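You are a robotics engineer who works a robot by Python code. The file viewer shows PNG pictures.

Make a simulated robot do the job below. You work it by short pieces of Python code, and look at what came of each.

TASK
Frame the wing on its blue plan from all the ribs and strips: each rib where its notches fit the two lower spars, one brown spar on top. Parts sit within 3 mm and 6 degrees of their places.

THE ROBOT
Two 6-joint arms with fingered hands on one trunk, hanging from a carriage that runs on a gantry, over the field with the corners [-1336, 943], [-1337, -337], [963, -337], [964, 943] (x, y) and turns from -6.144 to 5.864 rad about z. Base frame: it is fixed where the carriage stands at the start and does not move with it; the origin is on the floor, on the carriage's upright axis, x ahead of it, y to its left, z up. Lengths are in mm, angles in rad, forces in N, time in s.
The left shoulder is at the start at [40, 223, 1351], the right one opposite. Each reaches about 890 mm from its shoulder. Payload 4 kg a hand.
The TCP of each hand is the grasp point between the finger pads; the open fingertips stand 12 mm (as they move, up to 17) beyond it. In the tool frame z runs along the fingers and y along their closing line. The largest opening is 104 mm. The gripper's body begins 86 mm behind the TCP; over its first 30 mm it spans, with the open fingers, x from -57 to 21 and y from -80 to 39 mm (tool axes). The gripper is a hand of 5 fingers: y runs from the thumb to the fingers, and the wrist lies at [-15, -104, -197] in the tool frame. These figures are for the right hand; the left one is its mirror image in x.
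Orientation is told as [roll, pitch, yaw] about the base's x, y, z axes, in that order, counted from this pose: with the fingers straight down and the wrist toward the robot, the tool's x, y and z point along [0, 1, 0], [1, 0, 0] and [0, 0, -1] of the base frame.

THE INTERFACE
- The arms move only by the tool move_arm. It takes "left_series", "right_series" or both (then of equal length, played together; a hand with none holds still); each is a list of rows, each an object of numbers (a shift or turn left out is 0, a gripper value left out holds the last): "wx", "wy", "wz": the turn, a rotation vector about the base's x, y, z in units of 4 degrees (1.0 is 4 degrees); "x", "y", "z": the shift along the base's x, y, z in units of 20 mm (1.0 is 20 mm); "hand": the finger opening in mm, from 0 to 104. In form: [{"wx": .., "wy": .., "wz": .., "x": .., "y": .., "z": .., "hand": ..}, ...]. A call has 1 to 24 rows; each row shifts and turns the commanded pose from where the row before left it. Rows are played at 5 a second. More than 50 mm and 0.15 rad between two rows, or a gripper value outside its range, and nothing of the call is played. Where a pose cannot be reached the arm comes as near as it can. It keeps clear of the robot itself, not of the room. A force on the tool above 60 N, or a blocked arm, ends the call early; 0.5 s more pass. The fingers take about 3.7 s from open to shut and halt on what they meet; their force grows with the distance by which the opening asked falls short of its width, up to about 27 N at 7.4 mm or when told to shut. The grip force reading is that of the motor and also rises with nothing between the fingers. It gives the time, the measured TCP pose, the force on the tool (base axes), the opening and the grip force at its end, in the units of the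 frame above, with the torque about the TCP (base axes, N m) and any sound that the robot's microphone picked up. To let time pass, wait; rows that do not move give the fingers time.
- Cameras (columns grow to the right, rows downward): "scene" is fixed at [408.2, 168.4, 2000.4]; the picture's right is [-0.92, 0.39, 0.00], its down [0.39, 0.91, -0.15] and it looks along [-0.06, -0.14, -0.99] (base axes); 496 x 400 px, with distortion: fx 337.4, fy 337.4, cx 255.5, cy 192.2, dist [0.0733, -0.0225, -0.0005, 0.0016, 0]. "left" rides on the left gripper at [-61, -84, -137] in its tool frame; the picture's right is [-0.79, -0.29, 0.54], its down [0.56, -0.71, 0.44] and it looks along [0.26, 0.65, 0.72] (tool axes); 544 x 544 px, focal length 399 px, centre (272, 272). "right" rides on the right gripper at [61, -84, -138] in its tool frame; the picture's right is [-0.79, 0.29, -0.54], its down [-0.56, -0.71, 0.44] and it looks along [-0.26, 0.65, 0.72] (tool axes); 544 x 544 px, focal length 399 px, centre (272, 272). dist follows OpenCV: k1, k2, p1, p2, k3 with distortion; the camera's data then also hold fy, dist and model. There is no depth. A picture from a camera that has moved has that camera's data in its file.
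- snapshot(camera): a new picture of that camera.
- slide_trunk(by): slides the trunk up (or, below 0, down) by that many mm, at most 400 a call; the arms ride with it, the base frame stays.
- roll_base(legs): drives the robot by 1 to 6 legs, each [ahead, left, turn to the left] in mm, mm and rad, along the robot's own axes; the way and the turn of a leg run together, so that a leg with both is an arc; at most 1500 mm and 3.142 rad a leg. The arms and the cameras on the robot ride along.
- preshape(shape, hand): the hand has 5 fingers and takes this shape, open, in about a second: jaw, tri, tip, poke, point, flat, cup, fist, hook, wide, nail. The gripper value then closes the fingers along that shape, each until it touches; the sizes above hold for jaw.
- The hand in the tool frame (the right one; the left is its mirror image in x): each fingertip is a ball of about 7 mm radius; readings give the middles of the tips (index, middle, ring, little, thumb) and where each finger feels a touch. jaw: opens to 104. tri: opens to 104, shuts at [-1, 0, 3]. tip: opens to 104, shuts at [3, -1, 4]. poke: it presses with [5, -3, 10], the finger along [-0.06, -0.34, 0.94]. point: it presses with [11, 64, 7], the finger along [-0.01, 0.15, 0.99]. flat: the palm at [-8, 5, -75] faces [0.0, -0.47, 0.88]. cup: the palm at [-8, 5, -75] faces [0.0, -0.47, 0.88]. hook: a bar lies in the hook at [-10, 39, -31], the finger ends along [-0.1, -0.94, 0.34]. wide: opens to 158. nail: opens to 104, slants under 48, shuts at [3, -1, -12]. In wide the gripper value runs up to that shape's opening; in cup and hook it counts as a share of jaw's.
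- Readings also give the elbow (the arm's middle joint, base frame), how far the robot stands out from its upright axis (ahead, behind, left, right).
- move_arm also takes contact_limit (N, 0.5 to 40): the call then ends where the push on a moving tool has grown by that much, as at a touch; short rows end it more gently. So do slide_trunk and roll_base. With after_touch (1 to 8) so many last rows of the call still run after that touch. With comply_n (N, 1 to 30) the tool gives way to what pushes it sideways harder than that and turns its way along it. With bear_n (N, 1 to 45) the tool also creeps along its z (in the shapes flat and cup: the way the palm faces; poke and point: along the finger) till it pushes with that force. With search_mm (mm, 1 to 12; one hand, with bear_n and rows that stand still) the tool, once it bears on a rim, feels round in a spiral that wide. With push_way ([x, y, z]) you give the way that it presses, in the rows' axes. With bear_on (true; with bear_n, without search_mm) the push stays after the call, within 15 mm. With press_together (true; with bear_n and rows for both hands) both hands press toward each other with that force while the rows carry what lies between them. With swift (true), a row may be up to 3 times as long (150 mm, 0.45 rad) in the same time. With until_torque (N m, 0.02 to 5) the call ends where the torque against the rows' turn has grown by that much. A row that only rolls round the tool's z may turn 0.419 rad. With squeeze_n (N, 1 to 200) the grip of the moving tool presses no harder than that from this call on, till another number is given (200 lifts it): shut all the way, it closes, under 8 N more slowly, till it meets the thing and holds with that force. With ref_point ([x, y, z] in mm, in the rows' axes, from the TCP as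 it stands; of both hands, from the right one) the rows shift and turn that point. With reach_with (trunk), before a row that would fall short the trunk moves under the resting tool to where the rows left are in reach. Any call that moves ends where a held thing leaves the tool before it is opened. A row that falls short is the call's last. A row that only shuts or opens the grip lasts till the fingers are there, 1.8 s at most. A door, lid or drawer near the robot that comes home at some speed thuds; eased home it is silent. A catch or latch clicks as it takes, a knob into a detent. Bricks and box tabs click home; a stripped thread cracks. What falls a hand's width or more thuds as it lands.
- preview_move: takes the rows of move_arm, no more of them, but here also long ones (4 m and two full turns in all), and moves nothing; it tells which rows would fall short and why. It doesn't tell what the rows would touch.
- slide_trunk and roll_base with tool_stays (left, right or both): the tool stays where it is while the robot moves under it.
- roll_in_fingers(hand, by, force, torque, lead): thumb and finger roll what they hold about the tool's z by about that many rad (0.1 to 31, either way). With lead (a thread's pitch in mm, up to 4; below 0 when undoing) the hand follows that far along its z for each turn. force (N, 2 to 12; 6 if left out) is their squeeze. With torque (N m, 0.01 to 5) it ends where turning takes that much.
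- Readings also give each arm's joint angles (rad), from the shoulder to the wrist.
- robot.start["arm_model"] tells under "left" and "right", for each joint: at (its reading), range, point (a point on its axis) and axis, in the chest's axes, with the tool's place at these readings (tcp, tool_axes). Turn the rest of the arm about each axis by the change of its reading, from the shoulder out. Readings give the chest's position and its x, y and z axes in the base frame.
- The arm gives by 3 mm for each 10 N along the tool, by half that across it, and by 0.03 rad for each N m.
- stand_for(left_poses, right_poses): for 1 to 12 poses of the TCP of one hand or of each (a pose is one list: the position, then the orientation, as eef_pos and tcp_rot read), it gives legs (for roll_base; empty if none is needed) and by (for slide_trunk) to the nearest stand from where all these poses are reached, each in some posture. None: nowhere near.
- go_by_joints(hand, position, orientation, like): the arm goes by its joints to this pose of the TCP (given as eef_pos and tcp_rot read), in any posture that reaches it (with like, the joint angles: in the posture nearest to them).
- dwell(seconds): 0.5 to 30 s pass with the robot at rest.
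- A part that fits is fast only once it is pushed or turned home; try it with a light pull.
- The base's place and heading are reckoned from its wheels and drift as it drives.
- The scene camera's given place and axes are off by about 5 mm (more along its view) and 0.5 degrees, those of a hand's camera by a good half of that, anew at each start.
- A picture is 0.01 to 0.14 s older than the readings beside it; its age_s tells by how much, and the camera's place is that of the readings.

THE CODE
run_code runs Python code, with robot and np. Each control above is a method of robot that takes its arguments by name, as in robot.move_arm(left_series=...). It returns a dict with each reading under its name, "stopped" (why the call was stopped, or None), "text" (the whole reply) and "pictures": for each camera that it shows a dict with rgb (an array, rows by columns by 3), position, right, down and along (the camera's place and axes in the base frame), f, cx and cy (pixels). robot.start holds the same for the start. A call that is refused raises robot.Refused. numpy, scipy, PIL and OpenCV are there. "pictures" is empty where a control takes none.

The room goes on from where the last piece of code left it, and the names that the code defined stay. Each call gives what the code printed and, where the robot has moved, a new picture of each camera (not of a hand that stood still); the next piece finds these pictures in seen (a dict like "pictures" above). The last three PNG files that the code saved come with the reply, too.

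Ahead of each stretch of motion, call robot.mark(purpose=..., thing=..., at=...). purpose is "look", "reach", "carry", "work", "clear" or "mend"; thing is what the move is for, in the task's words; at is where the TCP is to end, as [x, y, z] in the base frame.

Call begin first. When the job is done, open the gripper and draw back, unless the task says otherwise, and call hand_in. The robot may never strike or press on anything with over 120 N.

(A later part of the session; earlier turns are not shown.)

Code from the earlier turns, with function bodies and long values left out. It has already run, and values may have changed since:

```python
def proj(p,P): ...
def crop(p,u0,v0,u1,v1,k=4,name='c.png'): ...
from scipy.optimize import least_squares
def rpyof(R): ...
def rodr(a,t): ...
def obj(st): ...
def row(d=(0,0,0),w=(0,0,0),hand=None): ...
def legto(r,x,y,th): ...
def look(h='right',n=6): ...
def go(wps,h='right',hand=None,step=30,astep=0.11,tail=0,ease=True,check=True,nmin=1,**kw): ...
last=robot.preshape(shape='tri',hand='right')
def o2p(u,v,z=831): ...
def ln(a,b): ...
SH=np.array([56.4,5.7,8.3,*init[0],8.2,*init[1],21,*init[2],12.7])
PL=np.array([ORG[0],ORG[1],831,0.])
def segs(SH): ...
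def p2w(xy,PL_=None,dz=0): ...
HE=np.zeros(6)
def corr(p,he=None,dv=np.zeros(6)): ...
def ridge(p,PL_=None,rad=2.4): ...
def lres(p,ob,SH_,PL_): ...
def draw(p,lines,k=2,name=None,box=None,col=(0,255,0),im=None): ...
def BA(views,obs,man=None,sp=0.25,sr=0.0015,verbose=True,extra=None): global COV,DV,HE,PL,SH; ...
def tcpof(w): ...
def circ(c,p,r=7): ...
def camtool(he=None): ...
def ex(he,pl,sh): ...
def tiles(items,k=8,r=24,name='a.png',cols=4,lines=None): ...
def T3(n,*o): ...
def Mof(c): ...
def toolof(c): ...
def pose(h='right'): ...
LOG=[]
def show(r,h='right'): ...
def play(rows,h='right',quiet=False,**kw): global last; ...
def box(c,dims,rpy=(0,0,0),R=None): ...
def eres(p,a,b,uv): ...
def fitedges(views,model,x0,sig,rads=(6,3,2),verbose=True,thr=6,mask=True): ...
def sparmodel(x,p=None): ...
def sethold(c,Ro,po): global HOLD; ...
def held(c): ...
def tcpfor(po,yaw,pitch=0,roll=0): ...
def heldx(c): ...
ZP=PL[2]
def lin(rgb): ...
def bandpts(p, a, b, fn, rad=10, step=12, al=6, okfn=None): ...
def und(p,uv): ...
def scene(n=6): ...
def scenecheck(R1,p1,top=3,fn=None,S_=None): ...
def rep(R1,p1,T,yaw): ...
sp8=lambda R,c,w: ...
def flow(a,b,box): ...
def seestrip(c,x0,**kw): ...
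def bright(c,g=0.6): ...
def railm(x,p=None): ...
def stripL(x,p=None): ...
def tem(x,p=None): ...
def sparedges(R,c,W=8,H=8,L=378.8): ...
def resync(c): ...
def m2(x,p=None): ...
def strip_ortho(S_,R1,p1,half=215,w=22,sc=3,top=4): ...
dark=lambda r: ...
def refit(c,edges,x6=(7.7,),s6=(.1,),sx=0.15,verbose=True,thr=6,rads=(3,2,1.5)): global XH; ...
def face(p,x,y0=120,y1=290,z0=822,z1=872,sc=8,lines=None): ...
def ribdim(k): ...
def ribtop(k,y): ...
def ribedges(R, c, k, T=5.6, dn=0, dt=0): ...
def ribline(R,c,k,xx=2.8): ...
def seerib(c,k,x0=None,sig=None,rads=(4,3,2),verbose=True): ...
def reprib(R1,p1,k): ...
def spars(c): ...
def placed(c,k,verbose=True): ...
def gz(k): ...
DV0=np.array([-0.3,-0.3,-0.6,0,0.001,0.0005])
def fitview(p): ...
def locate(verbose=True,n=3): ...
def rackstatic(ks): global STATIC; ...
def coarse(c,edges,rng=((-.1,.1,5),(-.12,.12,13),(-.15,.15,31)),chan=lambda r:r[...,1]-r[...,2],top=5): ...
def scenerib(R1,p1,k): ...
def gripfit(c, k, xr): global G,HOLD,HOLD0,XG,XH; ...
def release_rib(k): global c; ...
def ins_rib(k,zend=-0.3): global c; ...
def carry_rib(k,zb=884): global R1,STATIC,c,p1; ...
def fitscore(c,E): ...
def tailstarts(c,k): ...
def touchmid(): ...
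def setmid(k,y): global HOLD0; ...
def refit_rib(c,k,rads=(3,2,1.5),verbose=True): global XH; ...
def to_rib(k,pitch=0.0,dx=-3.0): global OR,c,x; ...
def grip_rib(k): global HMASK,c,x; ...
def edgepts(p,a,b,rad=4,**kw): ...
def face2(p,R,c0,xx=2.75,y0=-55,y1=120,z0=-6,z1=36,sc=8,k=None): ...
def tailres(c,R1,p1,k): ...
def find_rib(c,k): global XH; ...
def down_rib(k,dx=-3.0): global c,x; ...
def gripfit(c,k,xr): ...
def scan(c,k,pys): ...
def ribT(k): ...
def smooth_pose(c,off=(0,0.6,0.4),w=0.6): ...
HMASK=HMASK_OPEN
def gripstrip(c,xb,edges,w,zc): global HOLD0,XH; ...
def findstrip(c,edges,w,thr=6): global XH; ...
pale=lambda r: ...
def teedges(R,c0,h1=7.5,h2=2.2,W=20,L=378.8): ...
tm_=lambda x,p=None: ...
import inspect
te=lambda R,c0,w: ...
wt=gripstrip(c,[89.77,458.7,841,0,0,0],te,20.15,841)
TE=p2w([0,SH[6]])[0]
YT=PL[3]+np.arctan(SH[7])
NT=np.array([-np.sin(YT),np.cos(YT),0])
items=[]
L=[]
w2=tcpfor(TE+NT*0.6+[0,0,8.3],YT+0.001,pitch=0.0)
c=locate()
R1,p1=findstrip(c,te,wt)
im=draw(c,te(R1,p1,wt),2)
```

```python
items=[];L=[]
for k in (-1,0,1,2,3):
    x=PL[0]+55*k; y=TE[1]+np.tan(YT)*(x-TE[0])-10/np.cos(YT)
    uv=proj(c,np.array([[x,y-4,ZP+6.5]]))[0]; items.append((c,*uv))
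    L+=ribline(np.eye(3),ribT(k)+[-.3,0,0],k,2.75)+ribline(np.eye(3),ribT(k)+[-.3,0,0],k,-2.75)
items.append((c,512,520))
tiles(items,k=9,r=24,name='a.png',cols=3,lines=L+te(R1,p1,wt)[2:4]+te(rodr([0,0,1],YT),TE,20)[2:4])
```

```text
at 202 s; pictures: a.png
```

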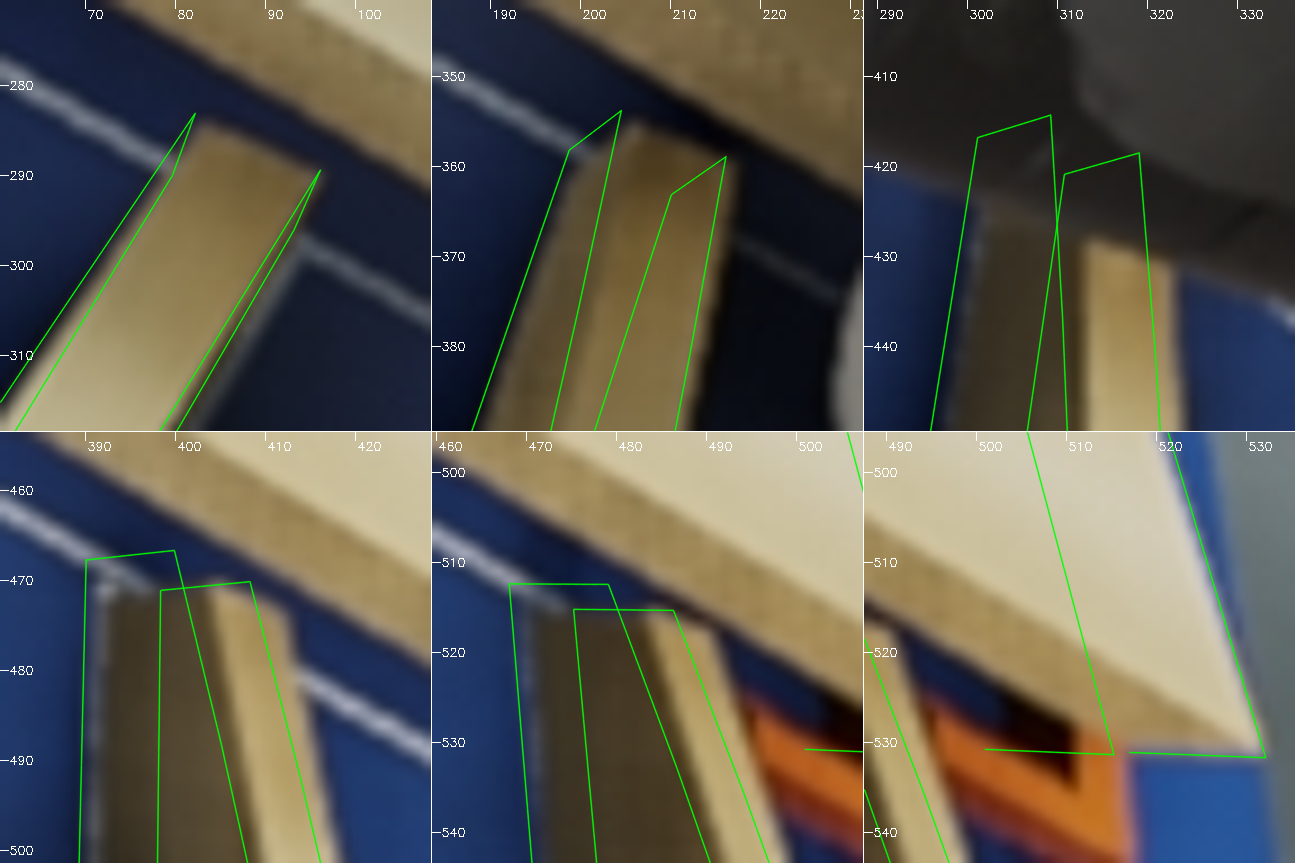

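```python
def ribland(k,xo=-.2,part='tail'):
    n,t,H,b=ribdim(k);E=[]
    Y=[.4*t,.6*t,.8*t,t-1] if part=='tail' else None
    for xx in (2.75,-2.75):
        for Yl in ([Y] if Y else [[n+1,.74*n,.42*n,-5.5],[5.5,.22*t,.4*t,.6*t,.8*t,t-1]]):
            for a,bb in zip(Yl[:-1],Yl[1:]):E.append(((xx+xo,a,ribtop(k,a)),(xx+xo,bb,ribtop(k,bb))))
    return [np.array(e)@rodr([0,0,1],PL[3]).T+ribT(k) for e in E]
def refine(c,E,rads=(6,4,2),sp=1.2,sr=0.003,verbose=True):
    p=c['raw'] if False else c
    dv=c['dv'].copy()
    for rad in rads:
        q=corr(p,HE,dv);ob=ridge(q).reshape(-1,3);eo=[edgepts(q,a,b,rad) for a,b in E]
        def res(x):
            q=corr(p,HE,x);return np.concatenate([lres(q,ob,SH,PL)/0.15]+[eres(q,a,b,u)/0.5 for (a,b),u in zip(E,eo) if len(u)])
        def f(x):
            e=res(x);return np.r_[(x-DV0)[:3]/sp,(x-DV0)[3:]/sr,np.sign(e)*np.sqrt(2*np.log1p(e*e/2))]
        dv=least_squares(f,dv,x_scale=[1,1,1,.002,.002,.002]).x
    q=corr(p,HE,dv);q['dv']=dv;q['P'],q['R']=toolof(q);e=res(dv)
    if verbose:print('refined',len(ob),(np.abs(e)<1.2).sum(),len(e),dv[:3],dv[3:]*1e3,q['P'],rpyof(q['R']).round(4).tolist())
    return q
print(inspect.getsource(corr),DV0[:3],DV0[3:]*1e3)
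ER=[e for k in (-1,0,1,2,3) for e in ribland(k)]
for j in (97,98):
    for sr in (0.0015,0.003): q=refine(LOG[j],ER,sr=sr)
    print(LOG[j]['P'],LOG[j]['r']['right_eef_pos'])
R1,p1=held(q); rep(R1,p1,TE,YT)
tiles([(q,u,v) for _,u,v in items],k=9,r=24,name='a.png',cols=3,lines=L+te(R1,p1,wt)[2:4]+te(rodr([0,0,1],YT),TE,20)[2:4])
```

```text
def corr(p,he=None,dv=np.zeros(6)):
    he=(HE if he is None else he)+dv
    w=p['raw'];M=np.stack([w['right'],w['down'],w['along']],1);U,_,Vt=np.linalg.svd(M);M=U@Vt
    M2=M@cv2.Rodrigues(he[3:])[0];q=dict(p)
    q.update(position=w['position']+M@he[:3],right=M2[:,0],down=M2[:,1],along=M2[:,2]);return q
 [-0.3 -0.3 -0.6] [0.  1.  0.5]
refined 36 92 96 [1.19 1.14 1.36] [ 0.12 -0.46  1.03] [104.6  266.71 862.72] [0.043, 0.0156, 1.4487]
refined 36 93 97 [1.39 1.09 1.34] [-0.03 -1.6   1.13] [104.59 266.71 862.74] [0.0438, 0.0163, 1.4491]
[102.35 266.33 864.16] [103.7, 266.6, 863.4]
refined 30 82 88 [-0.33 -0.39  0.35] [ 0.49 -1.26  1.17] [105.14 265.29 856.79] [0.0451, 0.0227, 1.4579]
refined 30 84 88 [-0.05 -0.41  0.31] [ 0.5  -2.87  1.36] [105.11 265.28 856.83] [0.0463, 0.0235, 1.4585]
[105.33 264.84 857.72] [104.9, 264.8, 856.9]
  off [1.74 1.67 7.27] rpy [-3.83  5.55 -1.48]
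at 202 s; pictures: a.png
```

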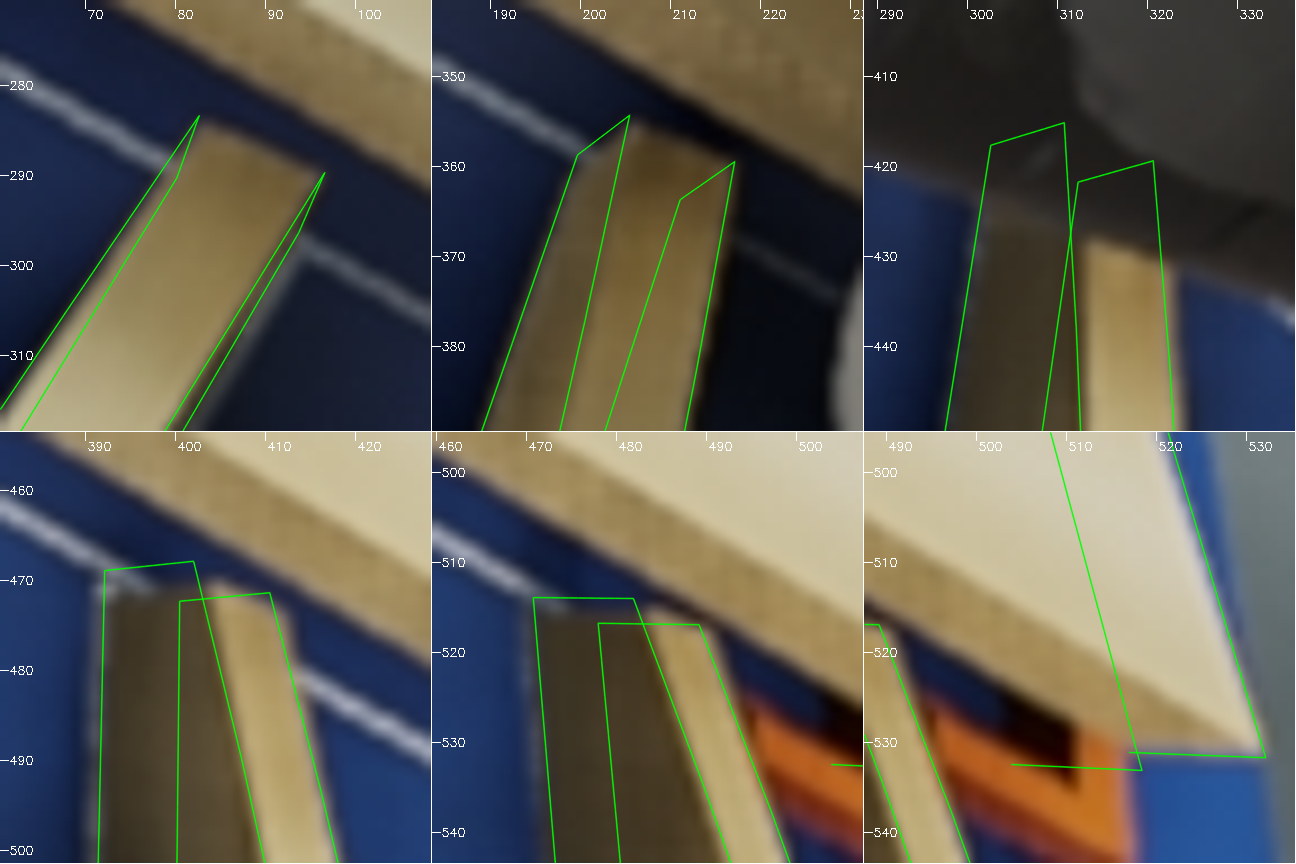

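```python
RT=rodr([0,0,1],YT)
out=[np.array([(-189.6,-10,0),(189.6,-10,0),(189.6,10,0),(-189.6,10,0),(-189.6,-10,0)])@RT.T+TE]
for s,nm in ((1,'a.png'),(-1,'b.png')):
    X=TE+RT@[s*186,0,2];it=[]
    for j,v in enumerate(LOG):
        d=(X-v['position'])@v['along']
        if d<50: continue
        uv=proj(v,X[None])[0]
        if 20<uv[0]<524 and 20<uv[1]<524 and v['inl'][0]>50 and not HMASK[int(uv[1]),int(uv[0])]: it.append((np.linalg.norm(X-v['position']),j,uv))
    it.sort(key=lambda a:a[0]); print([(round(a[0]),a[1]) for a in it])
    sel=[];
    for a in it:
        if all(np.linalg.norm(LOG[a[1]]['position']-LOG[b[1]]['position'])>30 for b in sel): sel.append(a)
    sel=sel[:6]; print([a[1] for a in sel])
    if sel: tiles([(LOG[a[1]],*a[2]) for a in sel],k=6,r=40,name=nm,cols=3,lines=out)
```

```text
Traceback (most recent call last):
  File "code117", line 9, in <module>
    if 20<uv[0]<524 and 20<uv[1]<524 and v['inl'][0]>50 and not HMASK[int(uv[1]),int(uv[0])]: it.append((np.linalg.norm(X-v['position']),j,uv))
                                         ~^^^^^^^
KeyError: 'inl'
at 202 s; pictures: none, as the robot has not moved
```

```python
print(HMASK.dtype,HMASK.mean(),HMASK[300,400])
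for s,nm in ((1,'a.png'),(-1,'b.png')):
    X=TE+RT@[s*186,0,2];it=[]
    for j,v in enumerate(LOG):
        d=(X-v['position'])@v['along']
        if d<50: continue
        uv=proj(v,X[None])[0]
        if 20<uv[0]<524 and 20<uv[1]<524 and len(v.get('ob',[]))>40 and HMASK[int(uv[1]),int(uv[0])]!=HMASK[300,400]: it.append((np.linalg.norm(X-v['position']),j,uv))
    it.sort(key=lambda a:a[0]); print([(round(a[0]),a[1]) for a in it])
    sel=[];
    for a in it:
        if all(np.linalg.norm(LOG[a[1]]['position']-LOG[b[1]]['position'])>30 for b in sel): sel.append(a)
    sel=sel[:6]; print([a[1] for a in sel])
    if sel: tiles([(LOG[a[1]],*a[2]) for a in sel],k=6,r=40,name=nm,cols=3,lines=out)
```

```text
uint8 0.2562445934256055 1
[(214, 49), (220, 48), (227, 47), (242, 50), (303, 22), (315, 25), (335, 83)]
[49, 50, 22, 83]
[(260, 57), (268, 56), (269, 55), (284, 58), (554, 28), (556, 29), (560, 27), (565, 30), (567, 26), (573, 36), (579, 37), (584, 35), (592, 44), (595, 45), (600, 43), (604, 46), (621, 52), (624, 53), (627, 51), (632, 54), (642, 60), (648, 61), (653, 59), (654, 62), (662, 68), (665, 69), (667, 67), (672, 70), (696, 77), (696, 76), (701, 75), (702, 78)]
[57, 58, 28, 30, 44, 46]
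at 202 s; pictures: a.png, b.png
```

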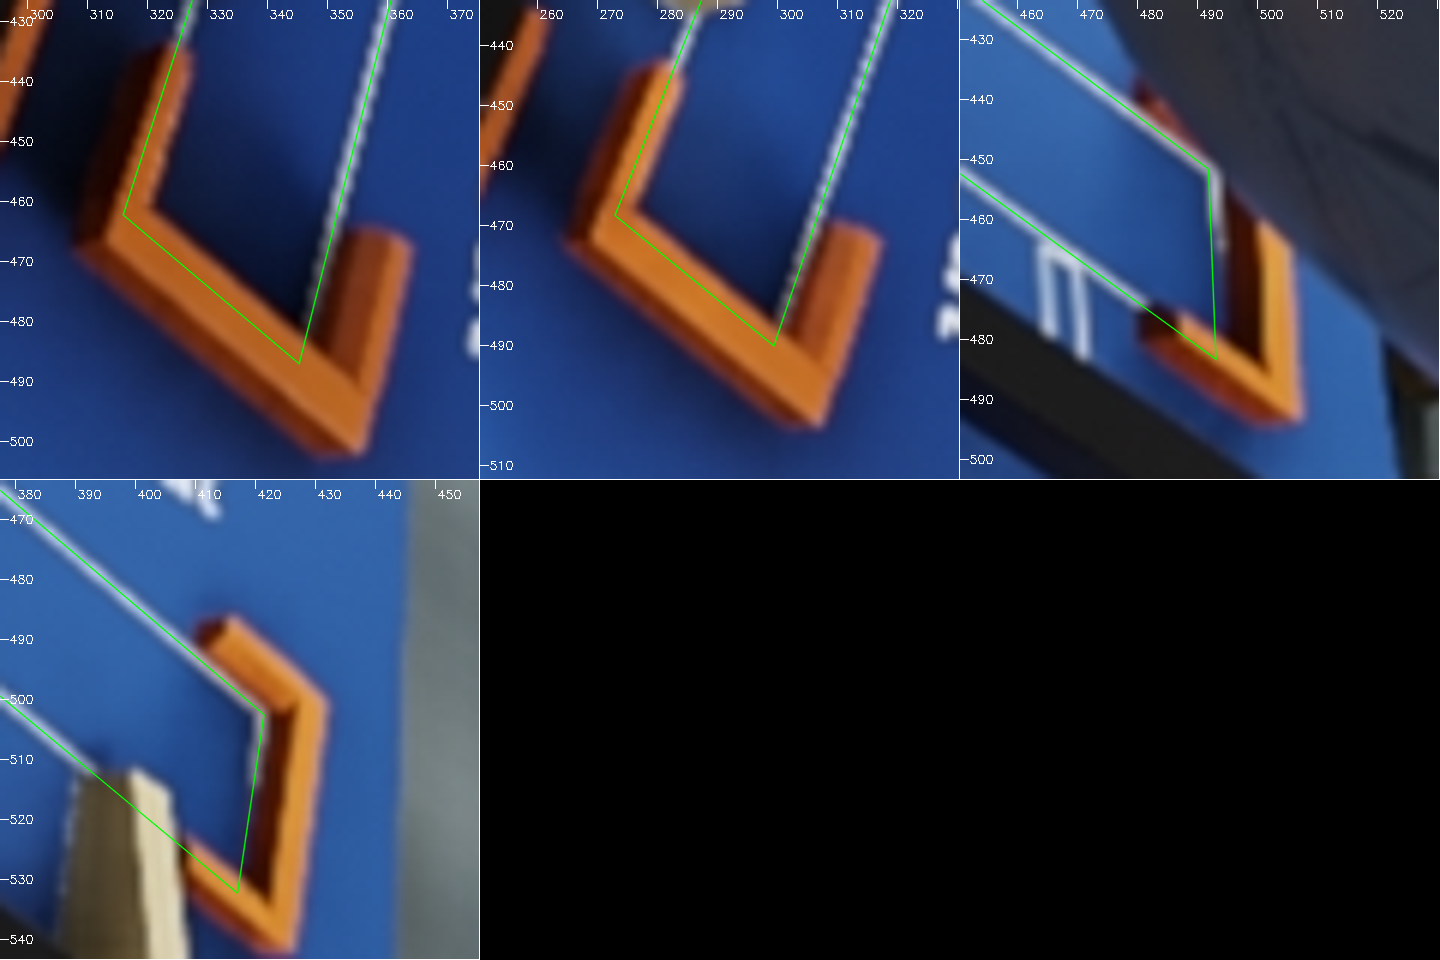

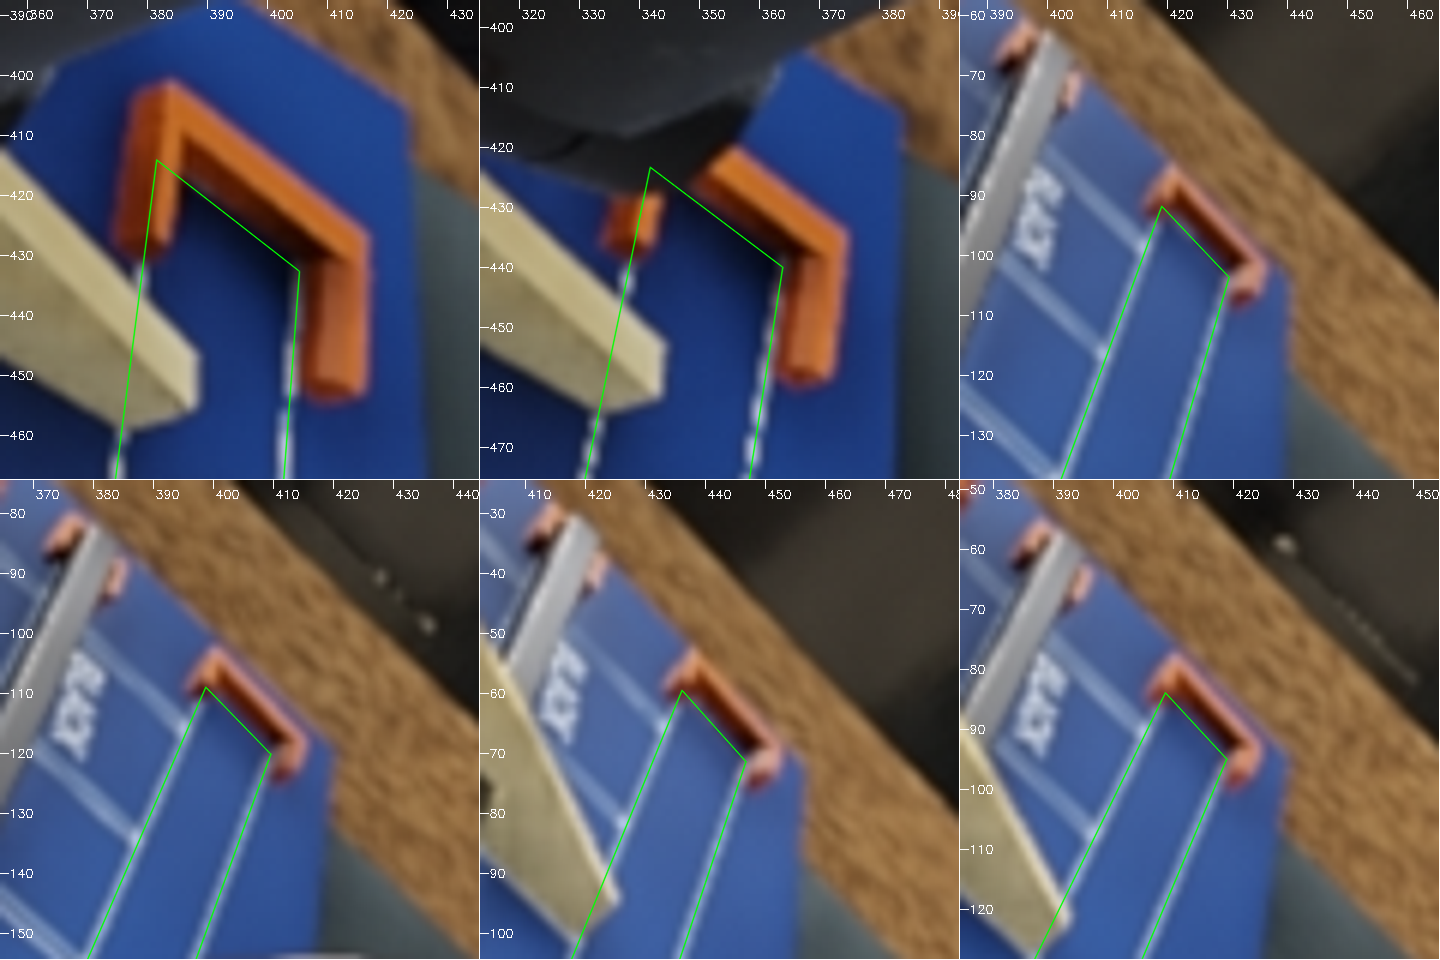

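```python
def tri3(obs,x0):
    r=least_squares(lambda X:np.concatenate([proj(LOG[j],X[None])[0]-uv for j,uv in obs]),x0);return r.x,r.fun
A,e=tri3([(49,(313,466)),(50,(269,471)),(22,(507.3,492.5)),(83,(426.5,541))],TE+RT@[190,-10,5]);print(RT.T@(A-TE),e)
B,e=tri3([(49,(320.3,460.5)),(50,(276,466.5)),(22,(501.5,485)),(83,(422.5,534.5))],TE+RT@[190,-10,5]);print(RT.T@(B-TE),e)
for v in (LOG[98],q,LOG[97]): print(proj(v,np.array([A,B])))
# raw view with nominal hand-eye
q0=corr(LOG[98],HE,DV0);print(proj(q0,np.array([A,B])),toolof(q0)[0])
crop(LOG[98],470,480,544,544,12,'a.png')
```

```text
[194.33 -13.65   4.57] [ 0.87 -0.18  0.61  0.69 -1.29  0.38  0.14  1.39]
[190.06 -11.21   4.64] [ 0.18 -0.18  0.14  0.27 -0.59  0.05  0.41  0.37]
[[515.47 542.33]
 [509.8  534.  ]]
[[518.59 544.14]
 [512.86 535.74]]
[[507.86 543.24]
 [502.32 535.19]]
[[515.56 542.04]
 [509.89 533.71]] [105.31 264.67 857.64]
at 202 s; pictures: a.png
```

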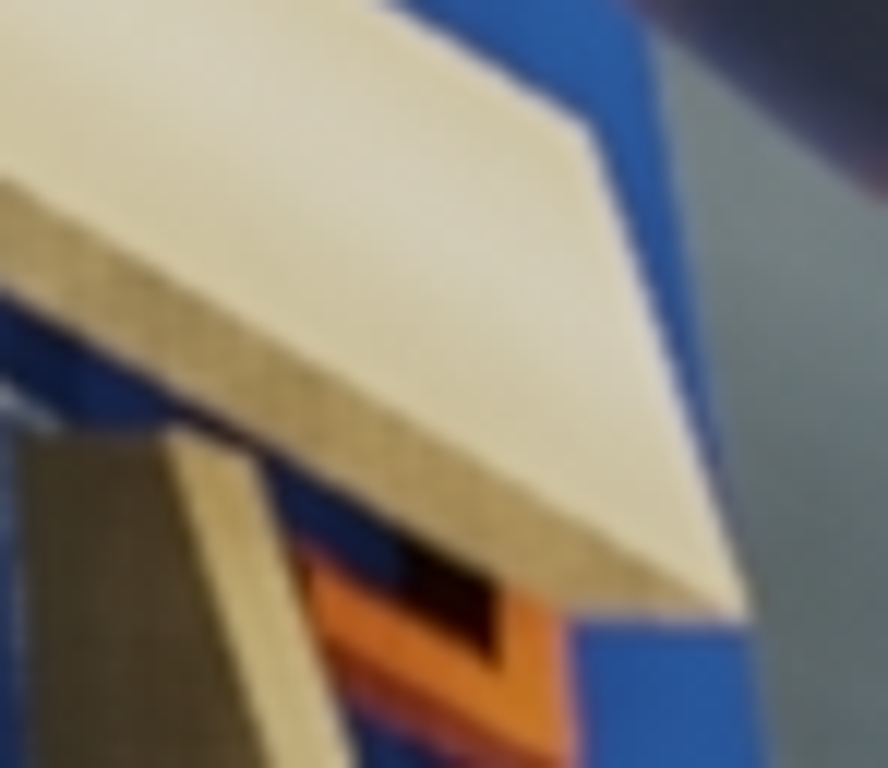

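```python
wv=RT@np.array([0,-0.023,0.004]); d1=RT@np.array([-0.6,-1.0,-1.9]); d2=RT@np.array([-1.5,0,0])
play([row(d1/2,wv/2),row(d1/2,wv/2),row(d2),row(),row()])
def loc2():
    c=locate();q=refine(c,ER,sr=0.002);m=corr(c,HE,(c['dv']+q['dv'])/2);m['P'],m['R']=toolof(m);return c,q,m
c,q,m=loc2(); R1,p1=findstrip(c,te,wt); rep(R1,p1,TE,YT); rep(*held(q),TE,YT)
for v in (c,q): print(proj(v,np.array([B])))
R1,p1=held(m)
im=draw(m,te(R1,p1,wt),2); draw(m,te(RT,TE,20),2,'h.png',col=(255,0,0),im=im); print(HOLD[1], last['right_fingertips'])
Sc=scenecheck(R1,p1,5.8,pale); crop(c,470,480,544,544,12,'a.png')
```

```text
t 203.1 stop None P [101.4, 264.3, 854.8] [0.029, 0.02, 1.46] F [-0.3, -0.8, -0.1] T [0.0, 0.0, -0.01] open 13.9 grip 4.1
    ['left_mean force: [0.22, 0.18, -0.14]', 'right_mean force: [0.31, 0.07, 0.06]', 'right_touch: [[7.1, 7.4, 4.3], [-10.8, 7.6, 4.5], -, -, [-0.5, -11.8, 2.9]]']
view 99 (15, 15) dv [-0.23 -0.41 -0.57] TCP [102.47 263.78 855.74] [0.029, 0.018, 1.457] cmd- [ 0.38 -0.01  0.37]
refined 15 66 71 [-0.14 -0.42  0.24] [-0.26 -1.19  1.33] [102.46 264.19 854.98] [0.0305, 0.019, 1.4576]
   [93, 93, 93, 93, 93, 93, 93, 93, 93]
  edges [(38, 0.04, 0.15), (40, 0.21, 0.18), (3, -0.19, 0.24), (3, 0.06, 0.03), (40, -0.18, 0.07)]
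  in-hand shift [ 0.04 -0.2   0.16] [  3.16 -36.18   2.44] [19.83]
  off [-0.6  -0.09  5.91] rpy [  2.45 -10.    -0.86]
  off [-0.66  0.29  5.19] rpy [ 1.17 -8.16 -0.26]
[[512.04 533.15]]
[[514.11 534.32]]
[15.96 -2.12  7.49] [[7.4, 13.9, 5.4], [-9.7, 14.0, 4.0], [-27.2, -4.5, -64.4], [-42.4, -7.7, -69.0], [0.0, -18.3, 3.2]]
  scene: dyaw -1.2 mrad, dy -0.03 17 sd 0.12
at 203 s; pictures: scene, h.png, a.png
```

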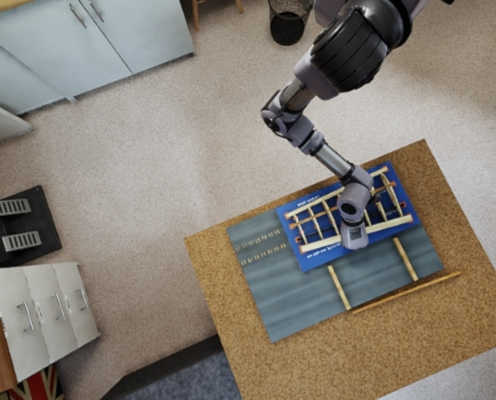

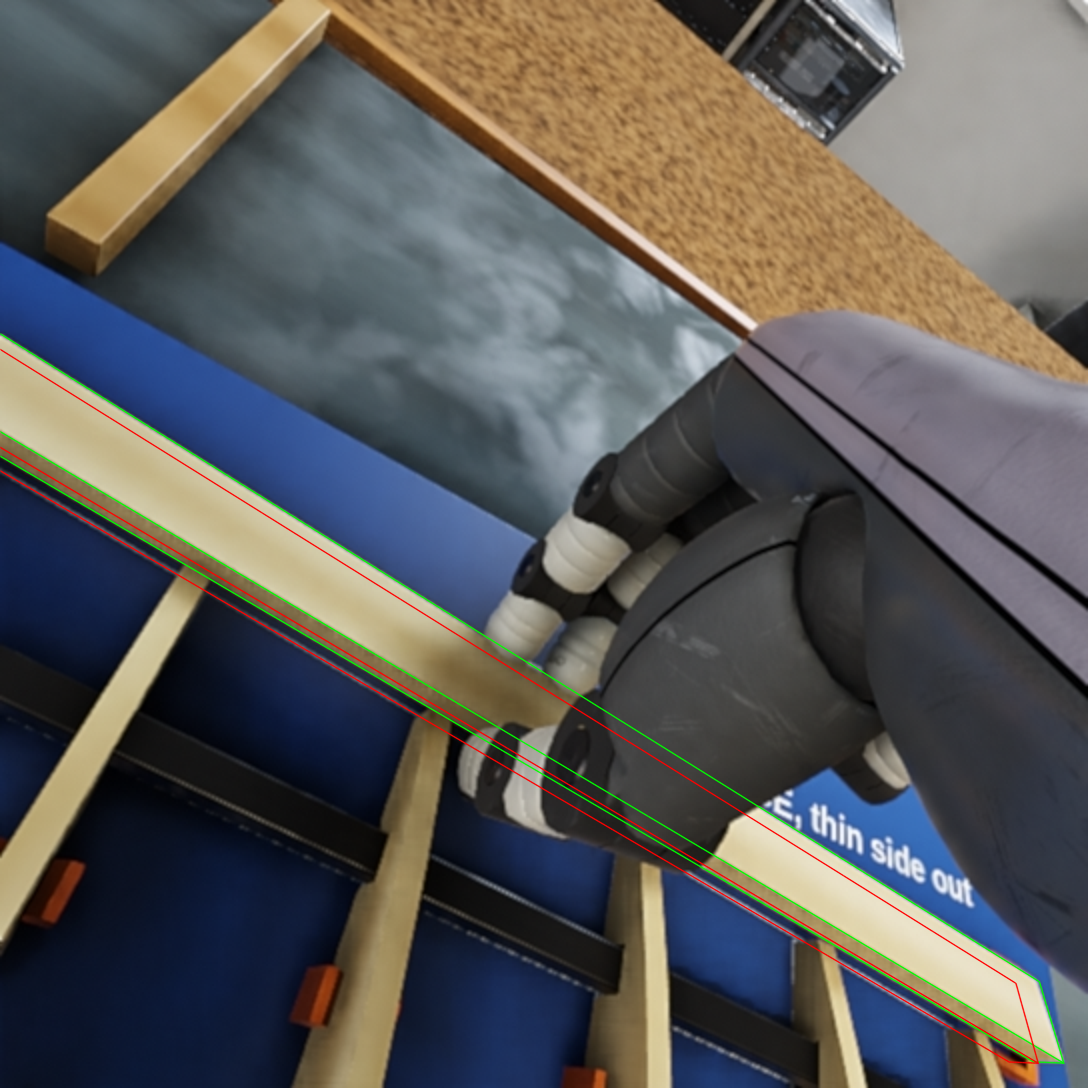

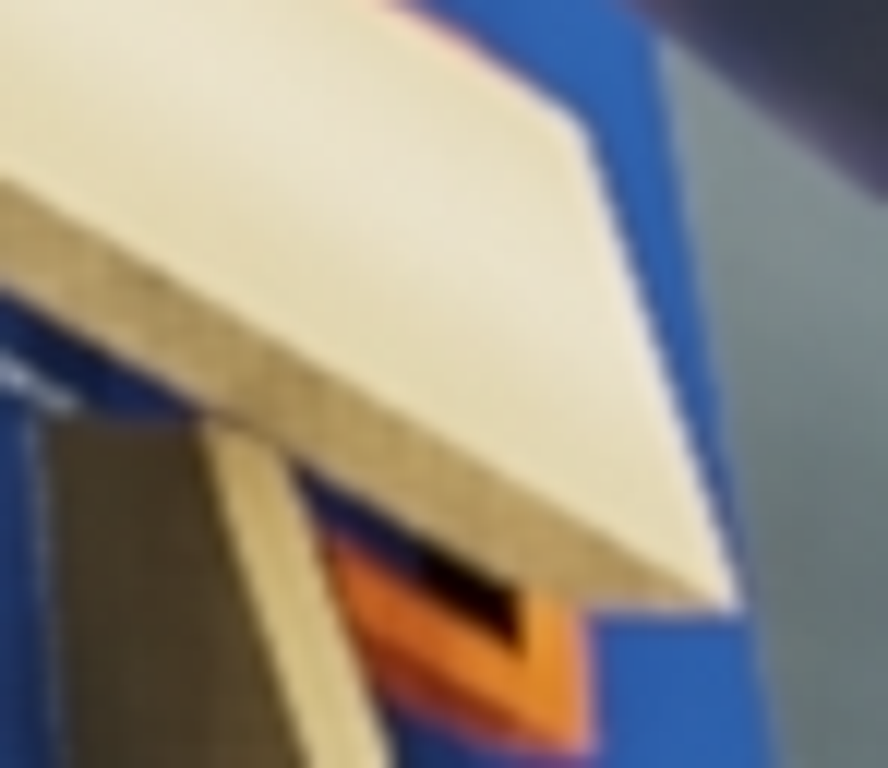

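```python
wv=RT@np.array([0,-0.010,0.002]); d1=RT@np.array([0.35,0.15,-0.3])
play([row(d1,wv),row(),row()])
c,q,m=loc2(); R1,p1=findstrip(c,te,wt); rep(R1,p1,TE,YT); rep(*held(q),TE,YT)
for v in (c,q): print(proj(v,np.array([B])))
R1,p1=held(m)
print(HOLD[1], last['right_fingertips'])
Sc=scenecheck(R1,p1,5.8,pale); crop(c,470,480,544,544,12,'a.png')
```

```text
t 203.8 stop None P [101.7, 264.2, 855.0] [0.017, 0.024, 1.465] F [0.5, 0.0, 0.2] T [-0.03, -0.03, -0.01] open 14.6 grip 3.9
    ['left_mean force: [0.12, 0.1, -0.09]', 'right_mean force: [0.07, -0.07, 0.09]', 'right_touch: [[7.7, 7.8, 5.1], [-10.1, 7.5, 4.3], -, -, [0.5, -13.1, 2.6]]']
view 100 (15, 15) dv [-0.66  0.3  -0.78] TCP [101.57 263.77 856.09] [0.016, 0.023, 1.465] cmd- [ 1.65  0.12 -0.28]
refined 15 71 74 [0.26 1.02 0.64] [-0.42 -1.13  0.83] [102.83 264.17 855.03] [0.0173, 0.0239, 1.4659]
   [91, 91, 91, 91, 91, 23, 29, 91, 91]
  edges [(38, 0.09, 0.09), (39, 0.32, 0.13), (3, -0.16, 0.31), (3, -0.0, 0.03), (40, -0.34, 0.09)]
  in-hand shift [ 0.04 -0.12  0.15] [  4.97 -19.82   2.12] [19.67]
  off [-1.44 -0.32  6.35] rpy [-4.44 -6.57  7.83]
  off [-0.24  0.21  5.32] rpy [-5.52 -4.97  8.3 ]
[[508.24 536.23]]
[[509.25 536.79]]
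[16.02 -2.06  7.21] [[7.4, 13.9, 5.4], [-9.7, 14.0, 4.0], [-27.3, -6.7, -63.0], [-42.2, -9.4, -67.0], [0.0, -18.3, 3.2]]
  scene: dyaw -0.8 mrad, dy -0.10 17 sd 0.12
at 204 s; pictures: scene, a.png
```

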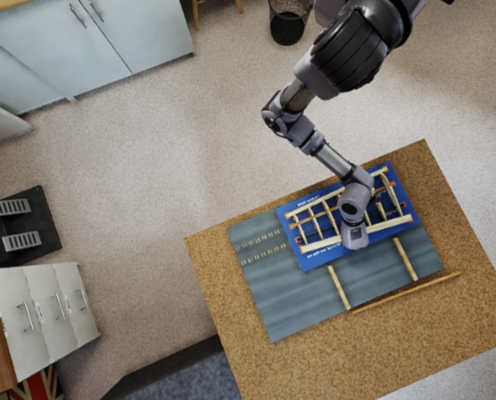

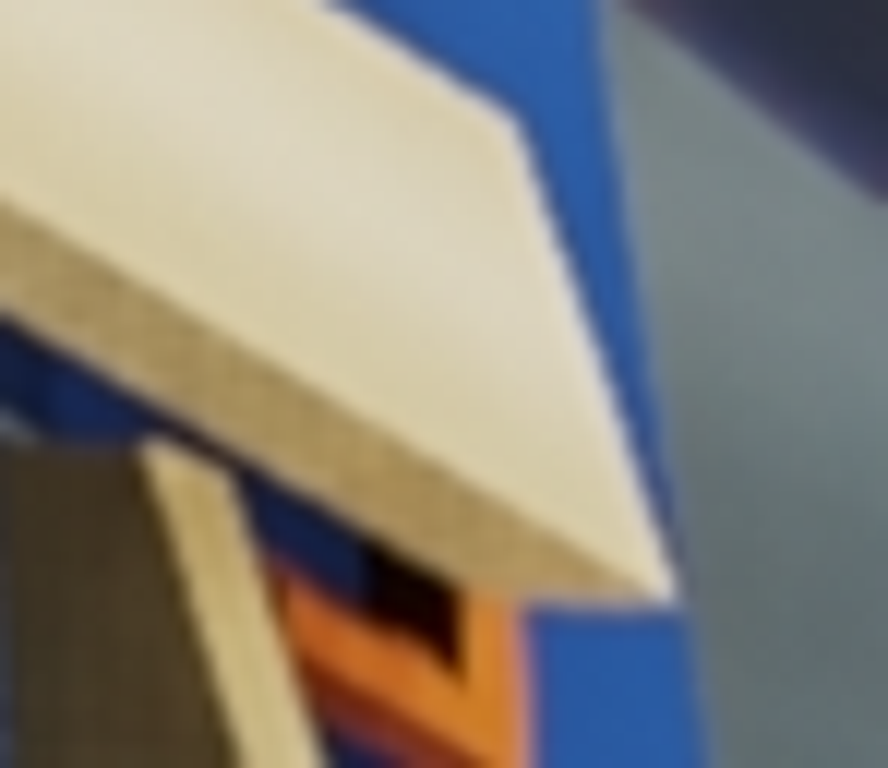

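```python
wv=RT@np.array([0,0,-0.004]); d1=RT@np.array([1.1,0.3,0])
play([row(d1,wv),row(),row()])
def st():
    global c,q,m,R1,p1
    c,q,m=loc2(); R1,p1=findstrip(c,te,wt); rep(R1,p1,TE,YT); rep(*held(q),TE,YT)
    for v in (c,q): print(proj(v,np.array([B])))
    R1,p1=held(m)
    print(HOLD[1], last['right_fingertips'])
    Sc=scenecheck(R1,p1,5.8,pale); crop(c,470,480,544,544,12,'a.png')
st()
```

```text
t 204.5 stop None P [102.3, 264.1, 855.6] [0.019, 0.02, 1.457] F [-0.9, 0.6, 2.0] T [0.03, 0.0, 0.0] open 14.8 grip 4.0
    ['left_mean force: [-0.06, -0.4, 0.12]', 'right_mean force: [-0.75, 0.38, 1.35]', 'right_touch: [[6.5, 9.9, 6.4], [-10.4, 8.3, 4.1], -, -, [-0.6, -11.3, 3.4]]']
view 101 (15, 15) dv [ 0.08 -0.95 -0.4 ] TCP [103.24 263.57 856.4 ] [0.017, 0.021, 1.456] cmd- [ 1.09  0.49 -0.6 ]
refined 15 73 76 [-0.01 -0.73  1.32] [ 0.94 -1.21 -0.33] [103.46 264.34 854.79] [0.0189, 0.0222, 1.457]
   [93, 93, 93, 93, 31, 93, 93, 93, 93]
  edges [(38, 0.05, 0.08), (39, 0.31, 0.25), (3, -0.18, 0.22), (3, 0.06, 0.08), (40, -0.27, 0.06)]
  in-hand shift [ 0.03 -0.27  0.19] [  4.28 -24.46  -5.76] [19.77]
  off [ 0.26 -0.45  6.57] rpy [-2.   -9.78  6.62]
  off [0.37 0.32 4.99] rpy [-3.03 -7.79  7.34]
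[[506.02 531.75]]
[[509.48 533.76]]
[15.98 -2.34  7.33] [[6.7, 13.3, 3.8], [-9.7, 14.0, 4.0], [-27.3, -6.7, -63.0], [-42.2, -9.4, -67.0], [0.0, -18.3, 3.2]]
  scene: dyaw -0.4 mrad, dy -0.06 17 sd 0.11
at 205 s; pictures: scene, a.png
```

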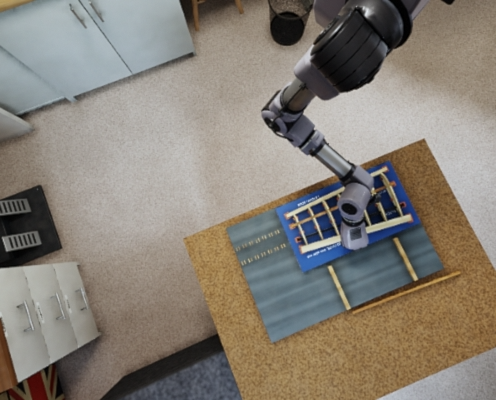

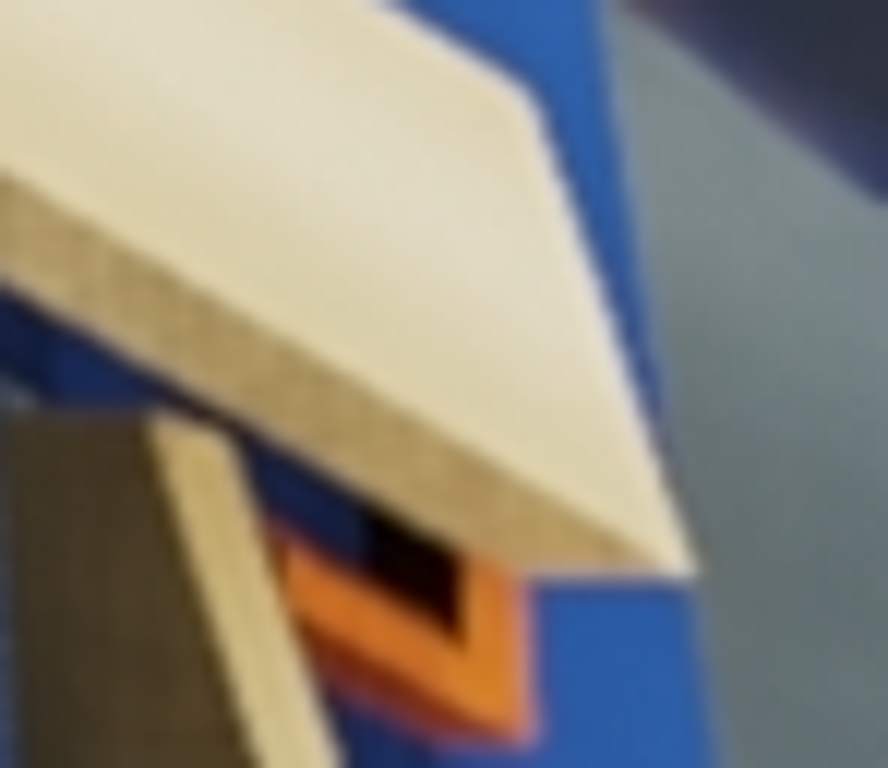

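```python
wv=RT@np.array([0,-0.002,-0.007]); d1=RT@np.array([0,0.1,0.1])
play([row(d1,wv),row(),row()]); st()
```

```text
t 205.2 stop None P [102.4, 264.0, 855.6] [0.016, 0.021, 1.458] F [-0.6, 0.3, 2.1] T [0.02, 0.04, 0.0] open 14.8 grip 3.6
    ['left_mean force: [0.19, 0.09, -0.17]', 'right_mean force: [-0.57, 0.36, 2.24]', 'right_touch: [[6.9, 9.4, 7.5], [-9.1, 7.3, 4.2], -, -, [0.2, -12.7, 2.8]]']
view 102 (14, 14) dv [ 0.07 -0.92 -0.41] TCP [103.26 263.46 856.41] [0.017, 0.021, 1.456] cmd- [ 1.09  0.7  -0.51]
refined 15 72 76 [ 0.04 -0.66  1.33] [ 1.06 -1.38 -0.39] [103.52 264.24 854.79] [0.0188, 0.0221, 1.4573]
   [93, 93, 93, 93, 93, 93, 93, 93, 93]
  edges [(38, 0.05, 0.07), (39, 0.31, 0.27), (3, -0.11, 0.26), (3, 0.04, 0.08), (40, -0.26, 0.06)]
  in-hand shift [ 0.03 -0.27  0.19] [  4.26 -24.17  -5.24] [19.76]
  off [ 0.29 -0.54  6.58] rpy [-1.92 -9.8   6.34]
  off [0.45 0.24 5.  ] rpy [-2.95 -7.65  7.14]
[[505.86 531.59]]
[[509.34 533.61]]
[15.98 -2.32  7.32] [[6.7, 13.3, 3.8], [-9.7, 14.0, 4.0], [-27.3, -6.7, -63.0], [-42.2, -9.4, -67.0], [0.0, -18.3, 3.2]]
  scene: dyaw -0.6 mrad, dy -0.08 17 sd 0.10
at 205 s; pictures: scene, a.png
```

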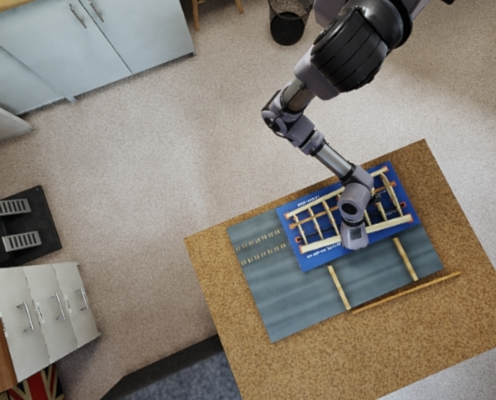

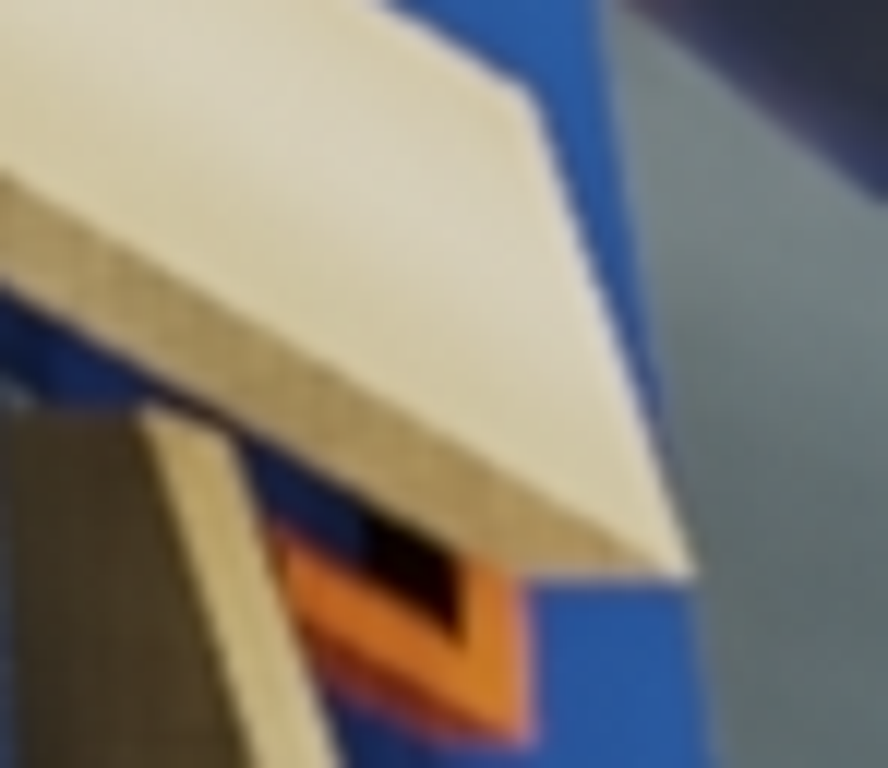

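```python
wv=RT@np.array([0,-0.003,-0.002]); d1=RT@np.array([0,0.0,0.7])
play([row(d1,wv),row(),row()]); st()
```

```text
t 205.9 stop None P [103.0, 262.3, 856.4] [0.01, 0.024, 1.45] F [-0.2, -0.1, -1.1] T [-0.02, 0.01, 0.0] open 14.8 grip 3.7
    ['left_mean force: [0.25, 0.09, 0.36]', 'right_mean force: [0.0, -0.03, 0.15]', 'right_touch: [[6.4, 7.1, 3.7], [-9.6, 8.3, 4.0], -, -, [0.6, -11.7, 2.7]]']
view 103 (14, 14) dv [-0.22 -0.43 -0.56] TCP [103.61 263.63 855.85] [0.01, 0.024, 1.447] cmd- [0.74 0.53 0.75]
refined 14 74 77 [ 0.28 -0.27 -0.18] [ 0.14 -0.82 -1.02] [104.01 263.7  855.59] [0.0106, 0.0251, 1.4479]
   [90, 90, 90, 90, 89, 90, 90, 90, 90]
  edges [(38, 0.04, 0.07), (38, 0.31, 0.13), (3, -0.4, 0.38), (3, 0.13, 0.13), (40, -0.26, 0.05)]
  in-hand shift [ 0.03 -0.27  0.18] [  4.29 -27.06  -6.26] [19.76]
  off [ 0.66 -0.23  5.87] rpy [ -4.75 -19.73  -1.59]
  off [ 1.05 -0.14  5.63] rpy [ -6.1  -18.71  -0.91]
[[504.1  528.44]]
[[504.41 528.66]]
[15.96 -2.34  7.36] [[6.7, 13.3, 3.8], [-9.7, 14.0, 4.0], [-27.3, -6.7, -63.0], [-42.2, -9.4, -67.0], [0.0, -18.3, 3.2]]
  scene: dyaw -0.3 mrad, dy -0.23 17 sd 0.11
at 206 s; pictures: scene, a.png
```

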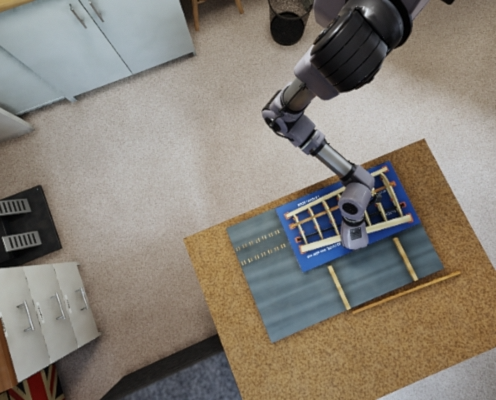

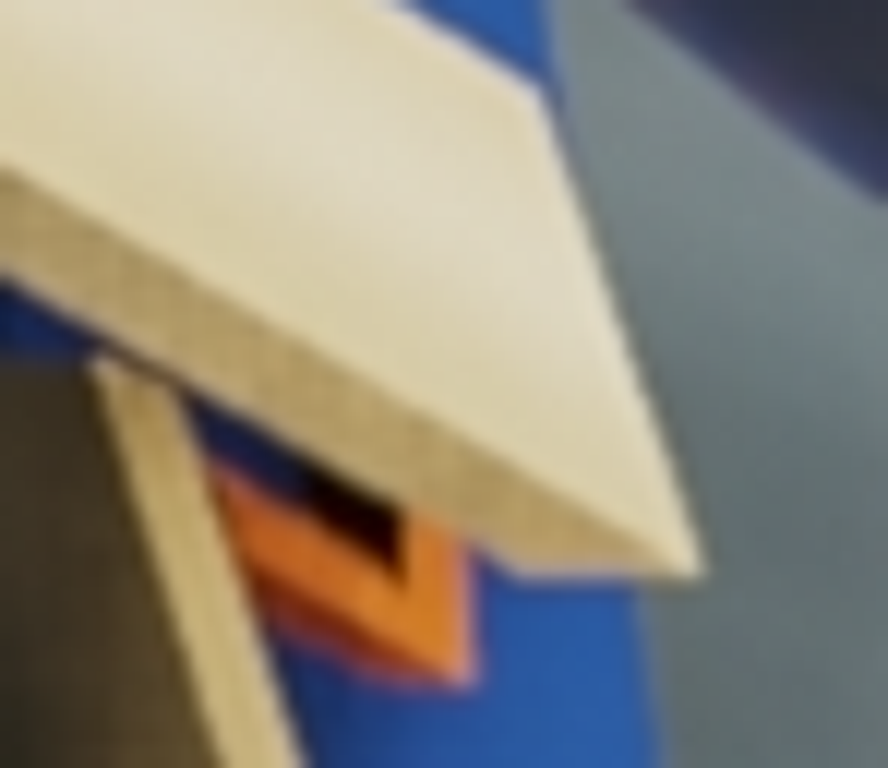

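```python
d1=RT@np.array([-1.3,0.35,-0.1])
play([row(d1),row(),row()]); st()
```

```text
t 206.6 stop None P [101.5, 264.3, 855.8] [0.008, 0.024, 1.45] F [0.9, 0.2, -0.1] T [-0.01, 0.02, -0.01] open 14.8 grip 3.9
    ['left_mean force: [-0.21, 0.34, 0.05]', 'right_mean force: [0.06, -0.25, 0.23]', 'right_touch: [[6.9, 8.2, 3.8], [-10.2, 7.9, 4.4], -, -, [0.1, -12.2, 3.3]]']
view 104 (17, 17) dv [-0.82  0.58 -0.87] TCP [102.17 263.77 857.29] [0.008, 0.023, 1.448] cmd- [ 0.93  0.88 -0.79]
refined 16 71 74 [-0.93  0.78  0.85] [-0.16 -1.93  0.3 ] [102.34 264.53 855.65] [0.0101, 0.0242, 1.4489]
   [92, 92, 92, 92, 92, 92, 92, 92, 92]
  edges [(38, 0.05, 0.07), (39, 0.32, 0.1), (3, -0.36, 0.37), (3, 0.16, 0.1), (40, -0.29, 0.05)]
  in-hand shift [ 0.03 -0.28  0.18] [  4.48 -27.49  -6.33] [19.77]
  off [-0.77 -0.27  7.29] rpy [ -4.08 -21.69  -0.87]
  off [-0.71  0.48  5.68] rpy [ -5.37 -19.59   0.12]
[[502.81 529.49]]
[[506.37 531.56]]
[15.96 -2.35  7.36] [[6.7, 13.3, 3.8], [-9.7, 14.0, 4.0], [-27.3, -6.7, -63.0], [-42.2, -9.4, -67.0], [0.0, -18.3, 3.2]]
  scene: dyaw -0.1 mrad, dy -0.07 17 sd 0.10
at 207 s; pictures: scene, a.png
```

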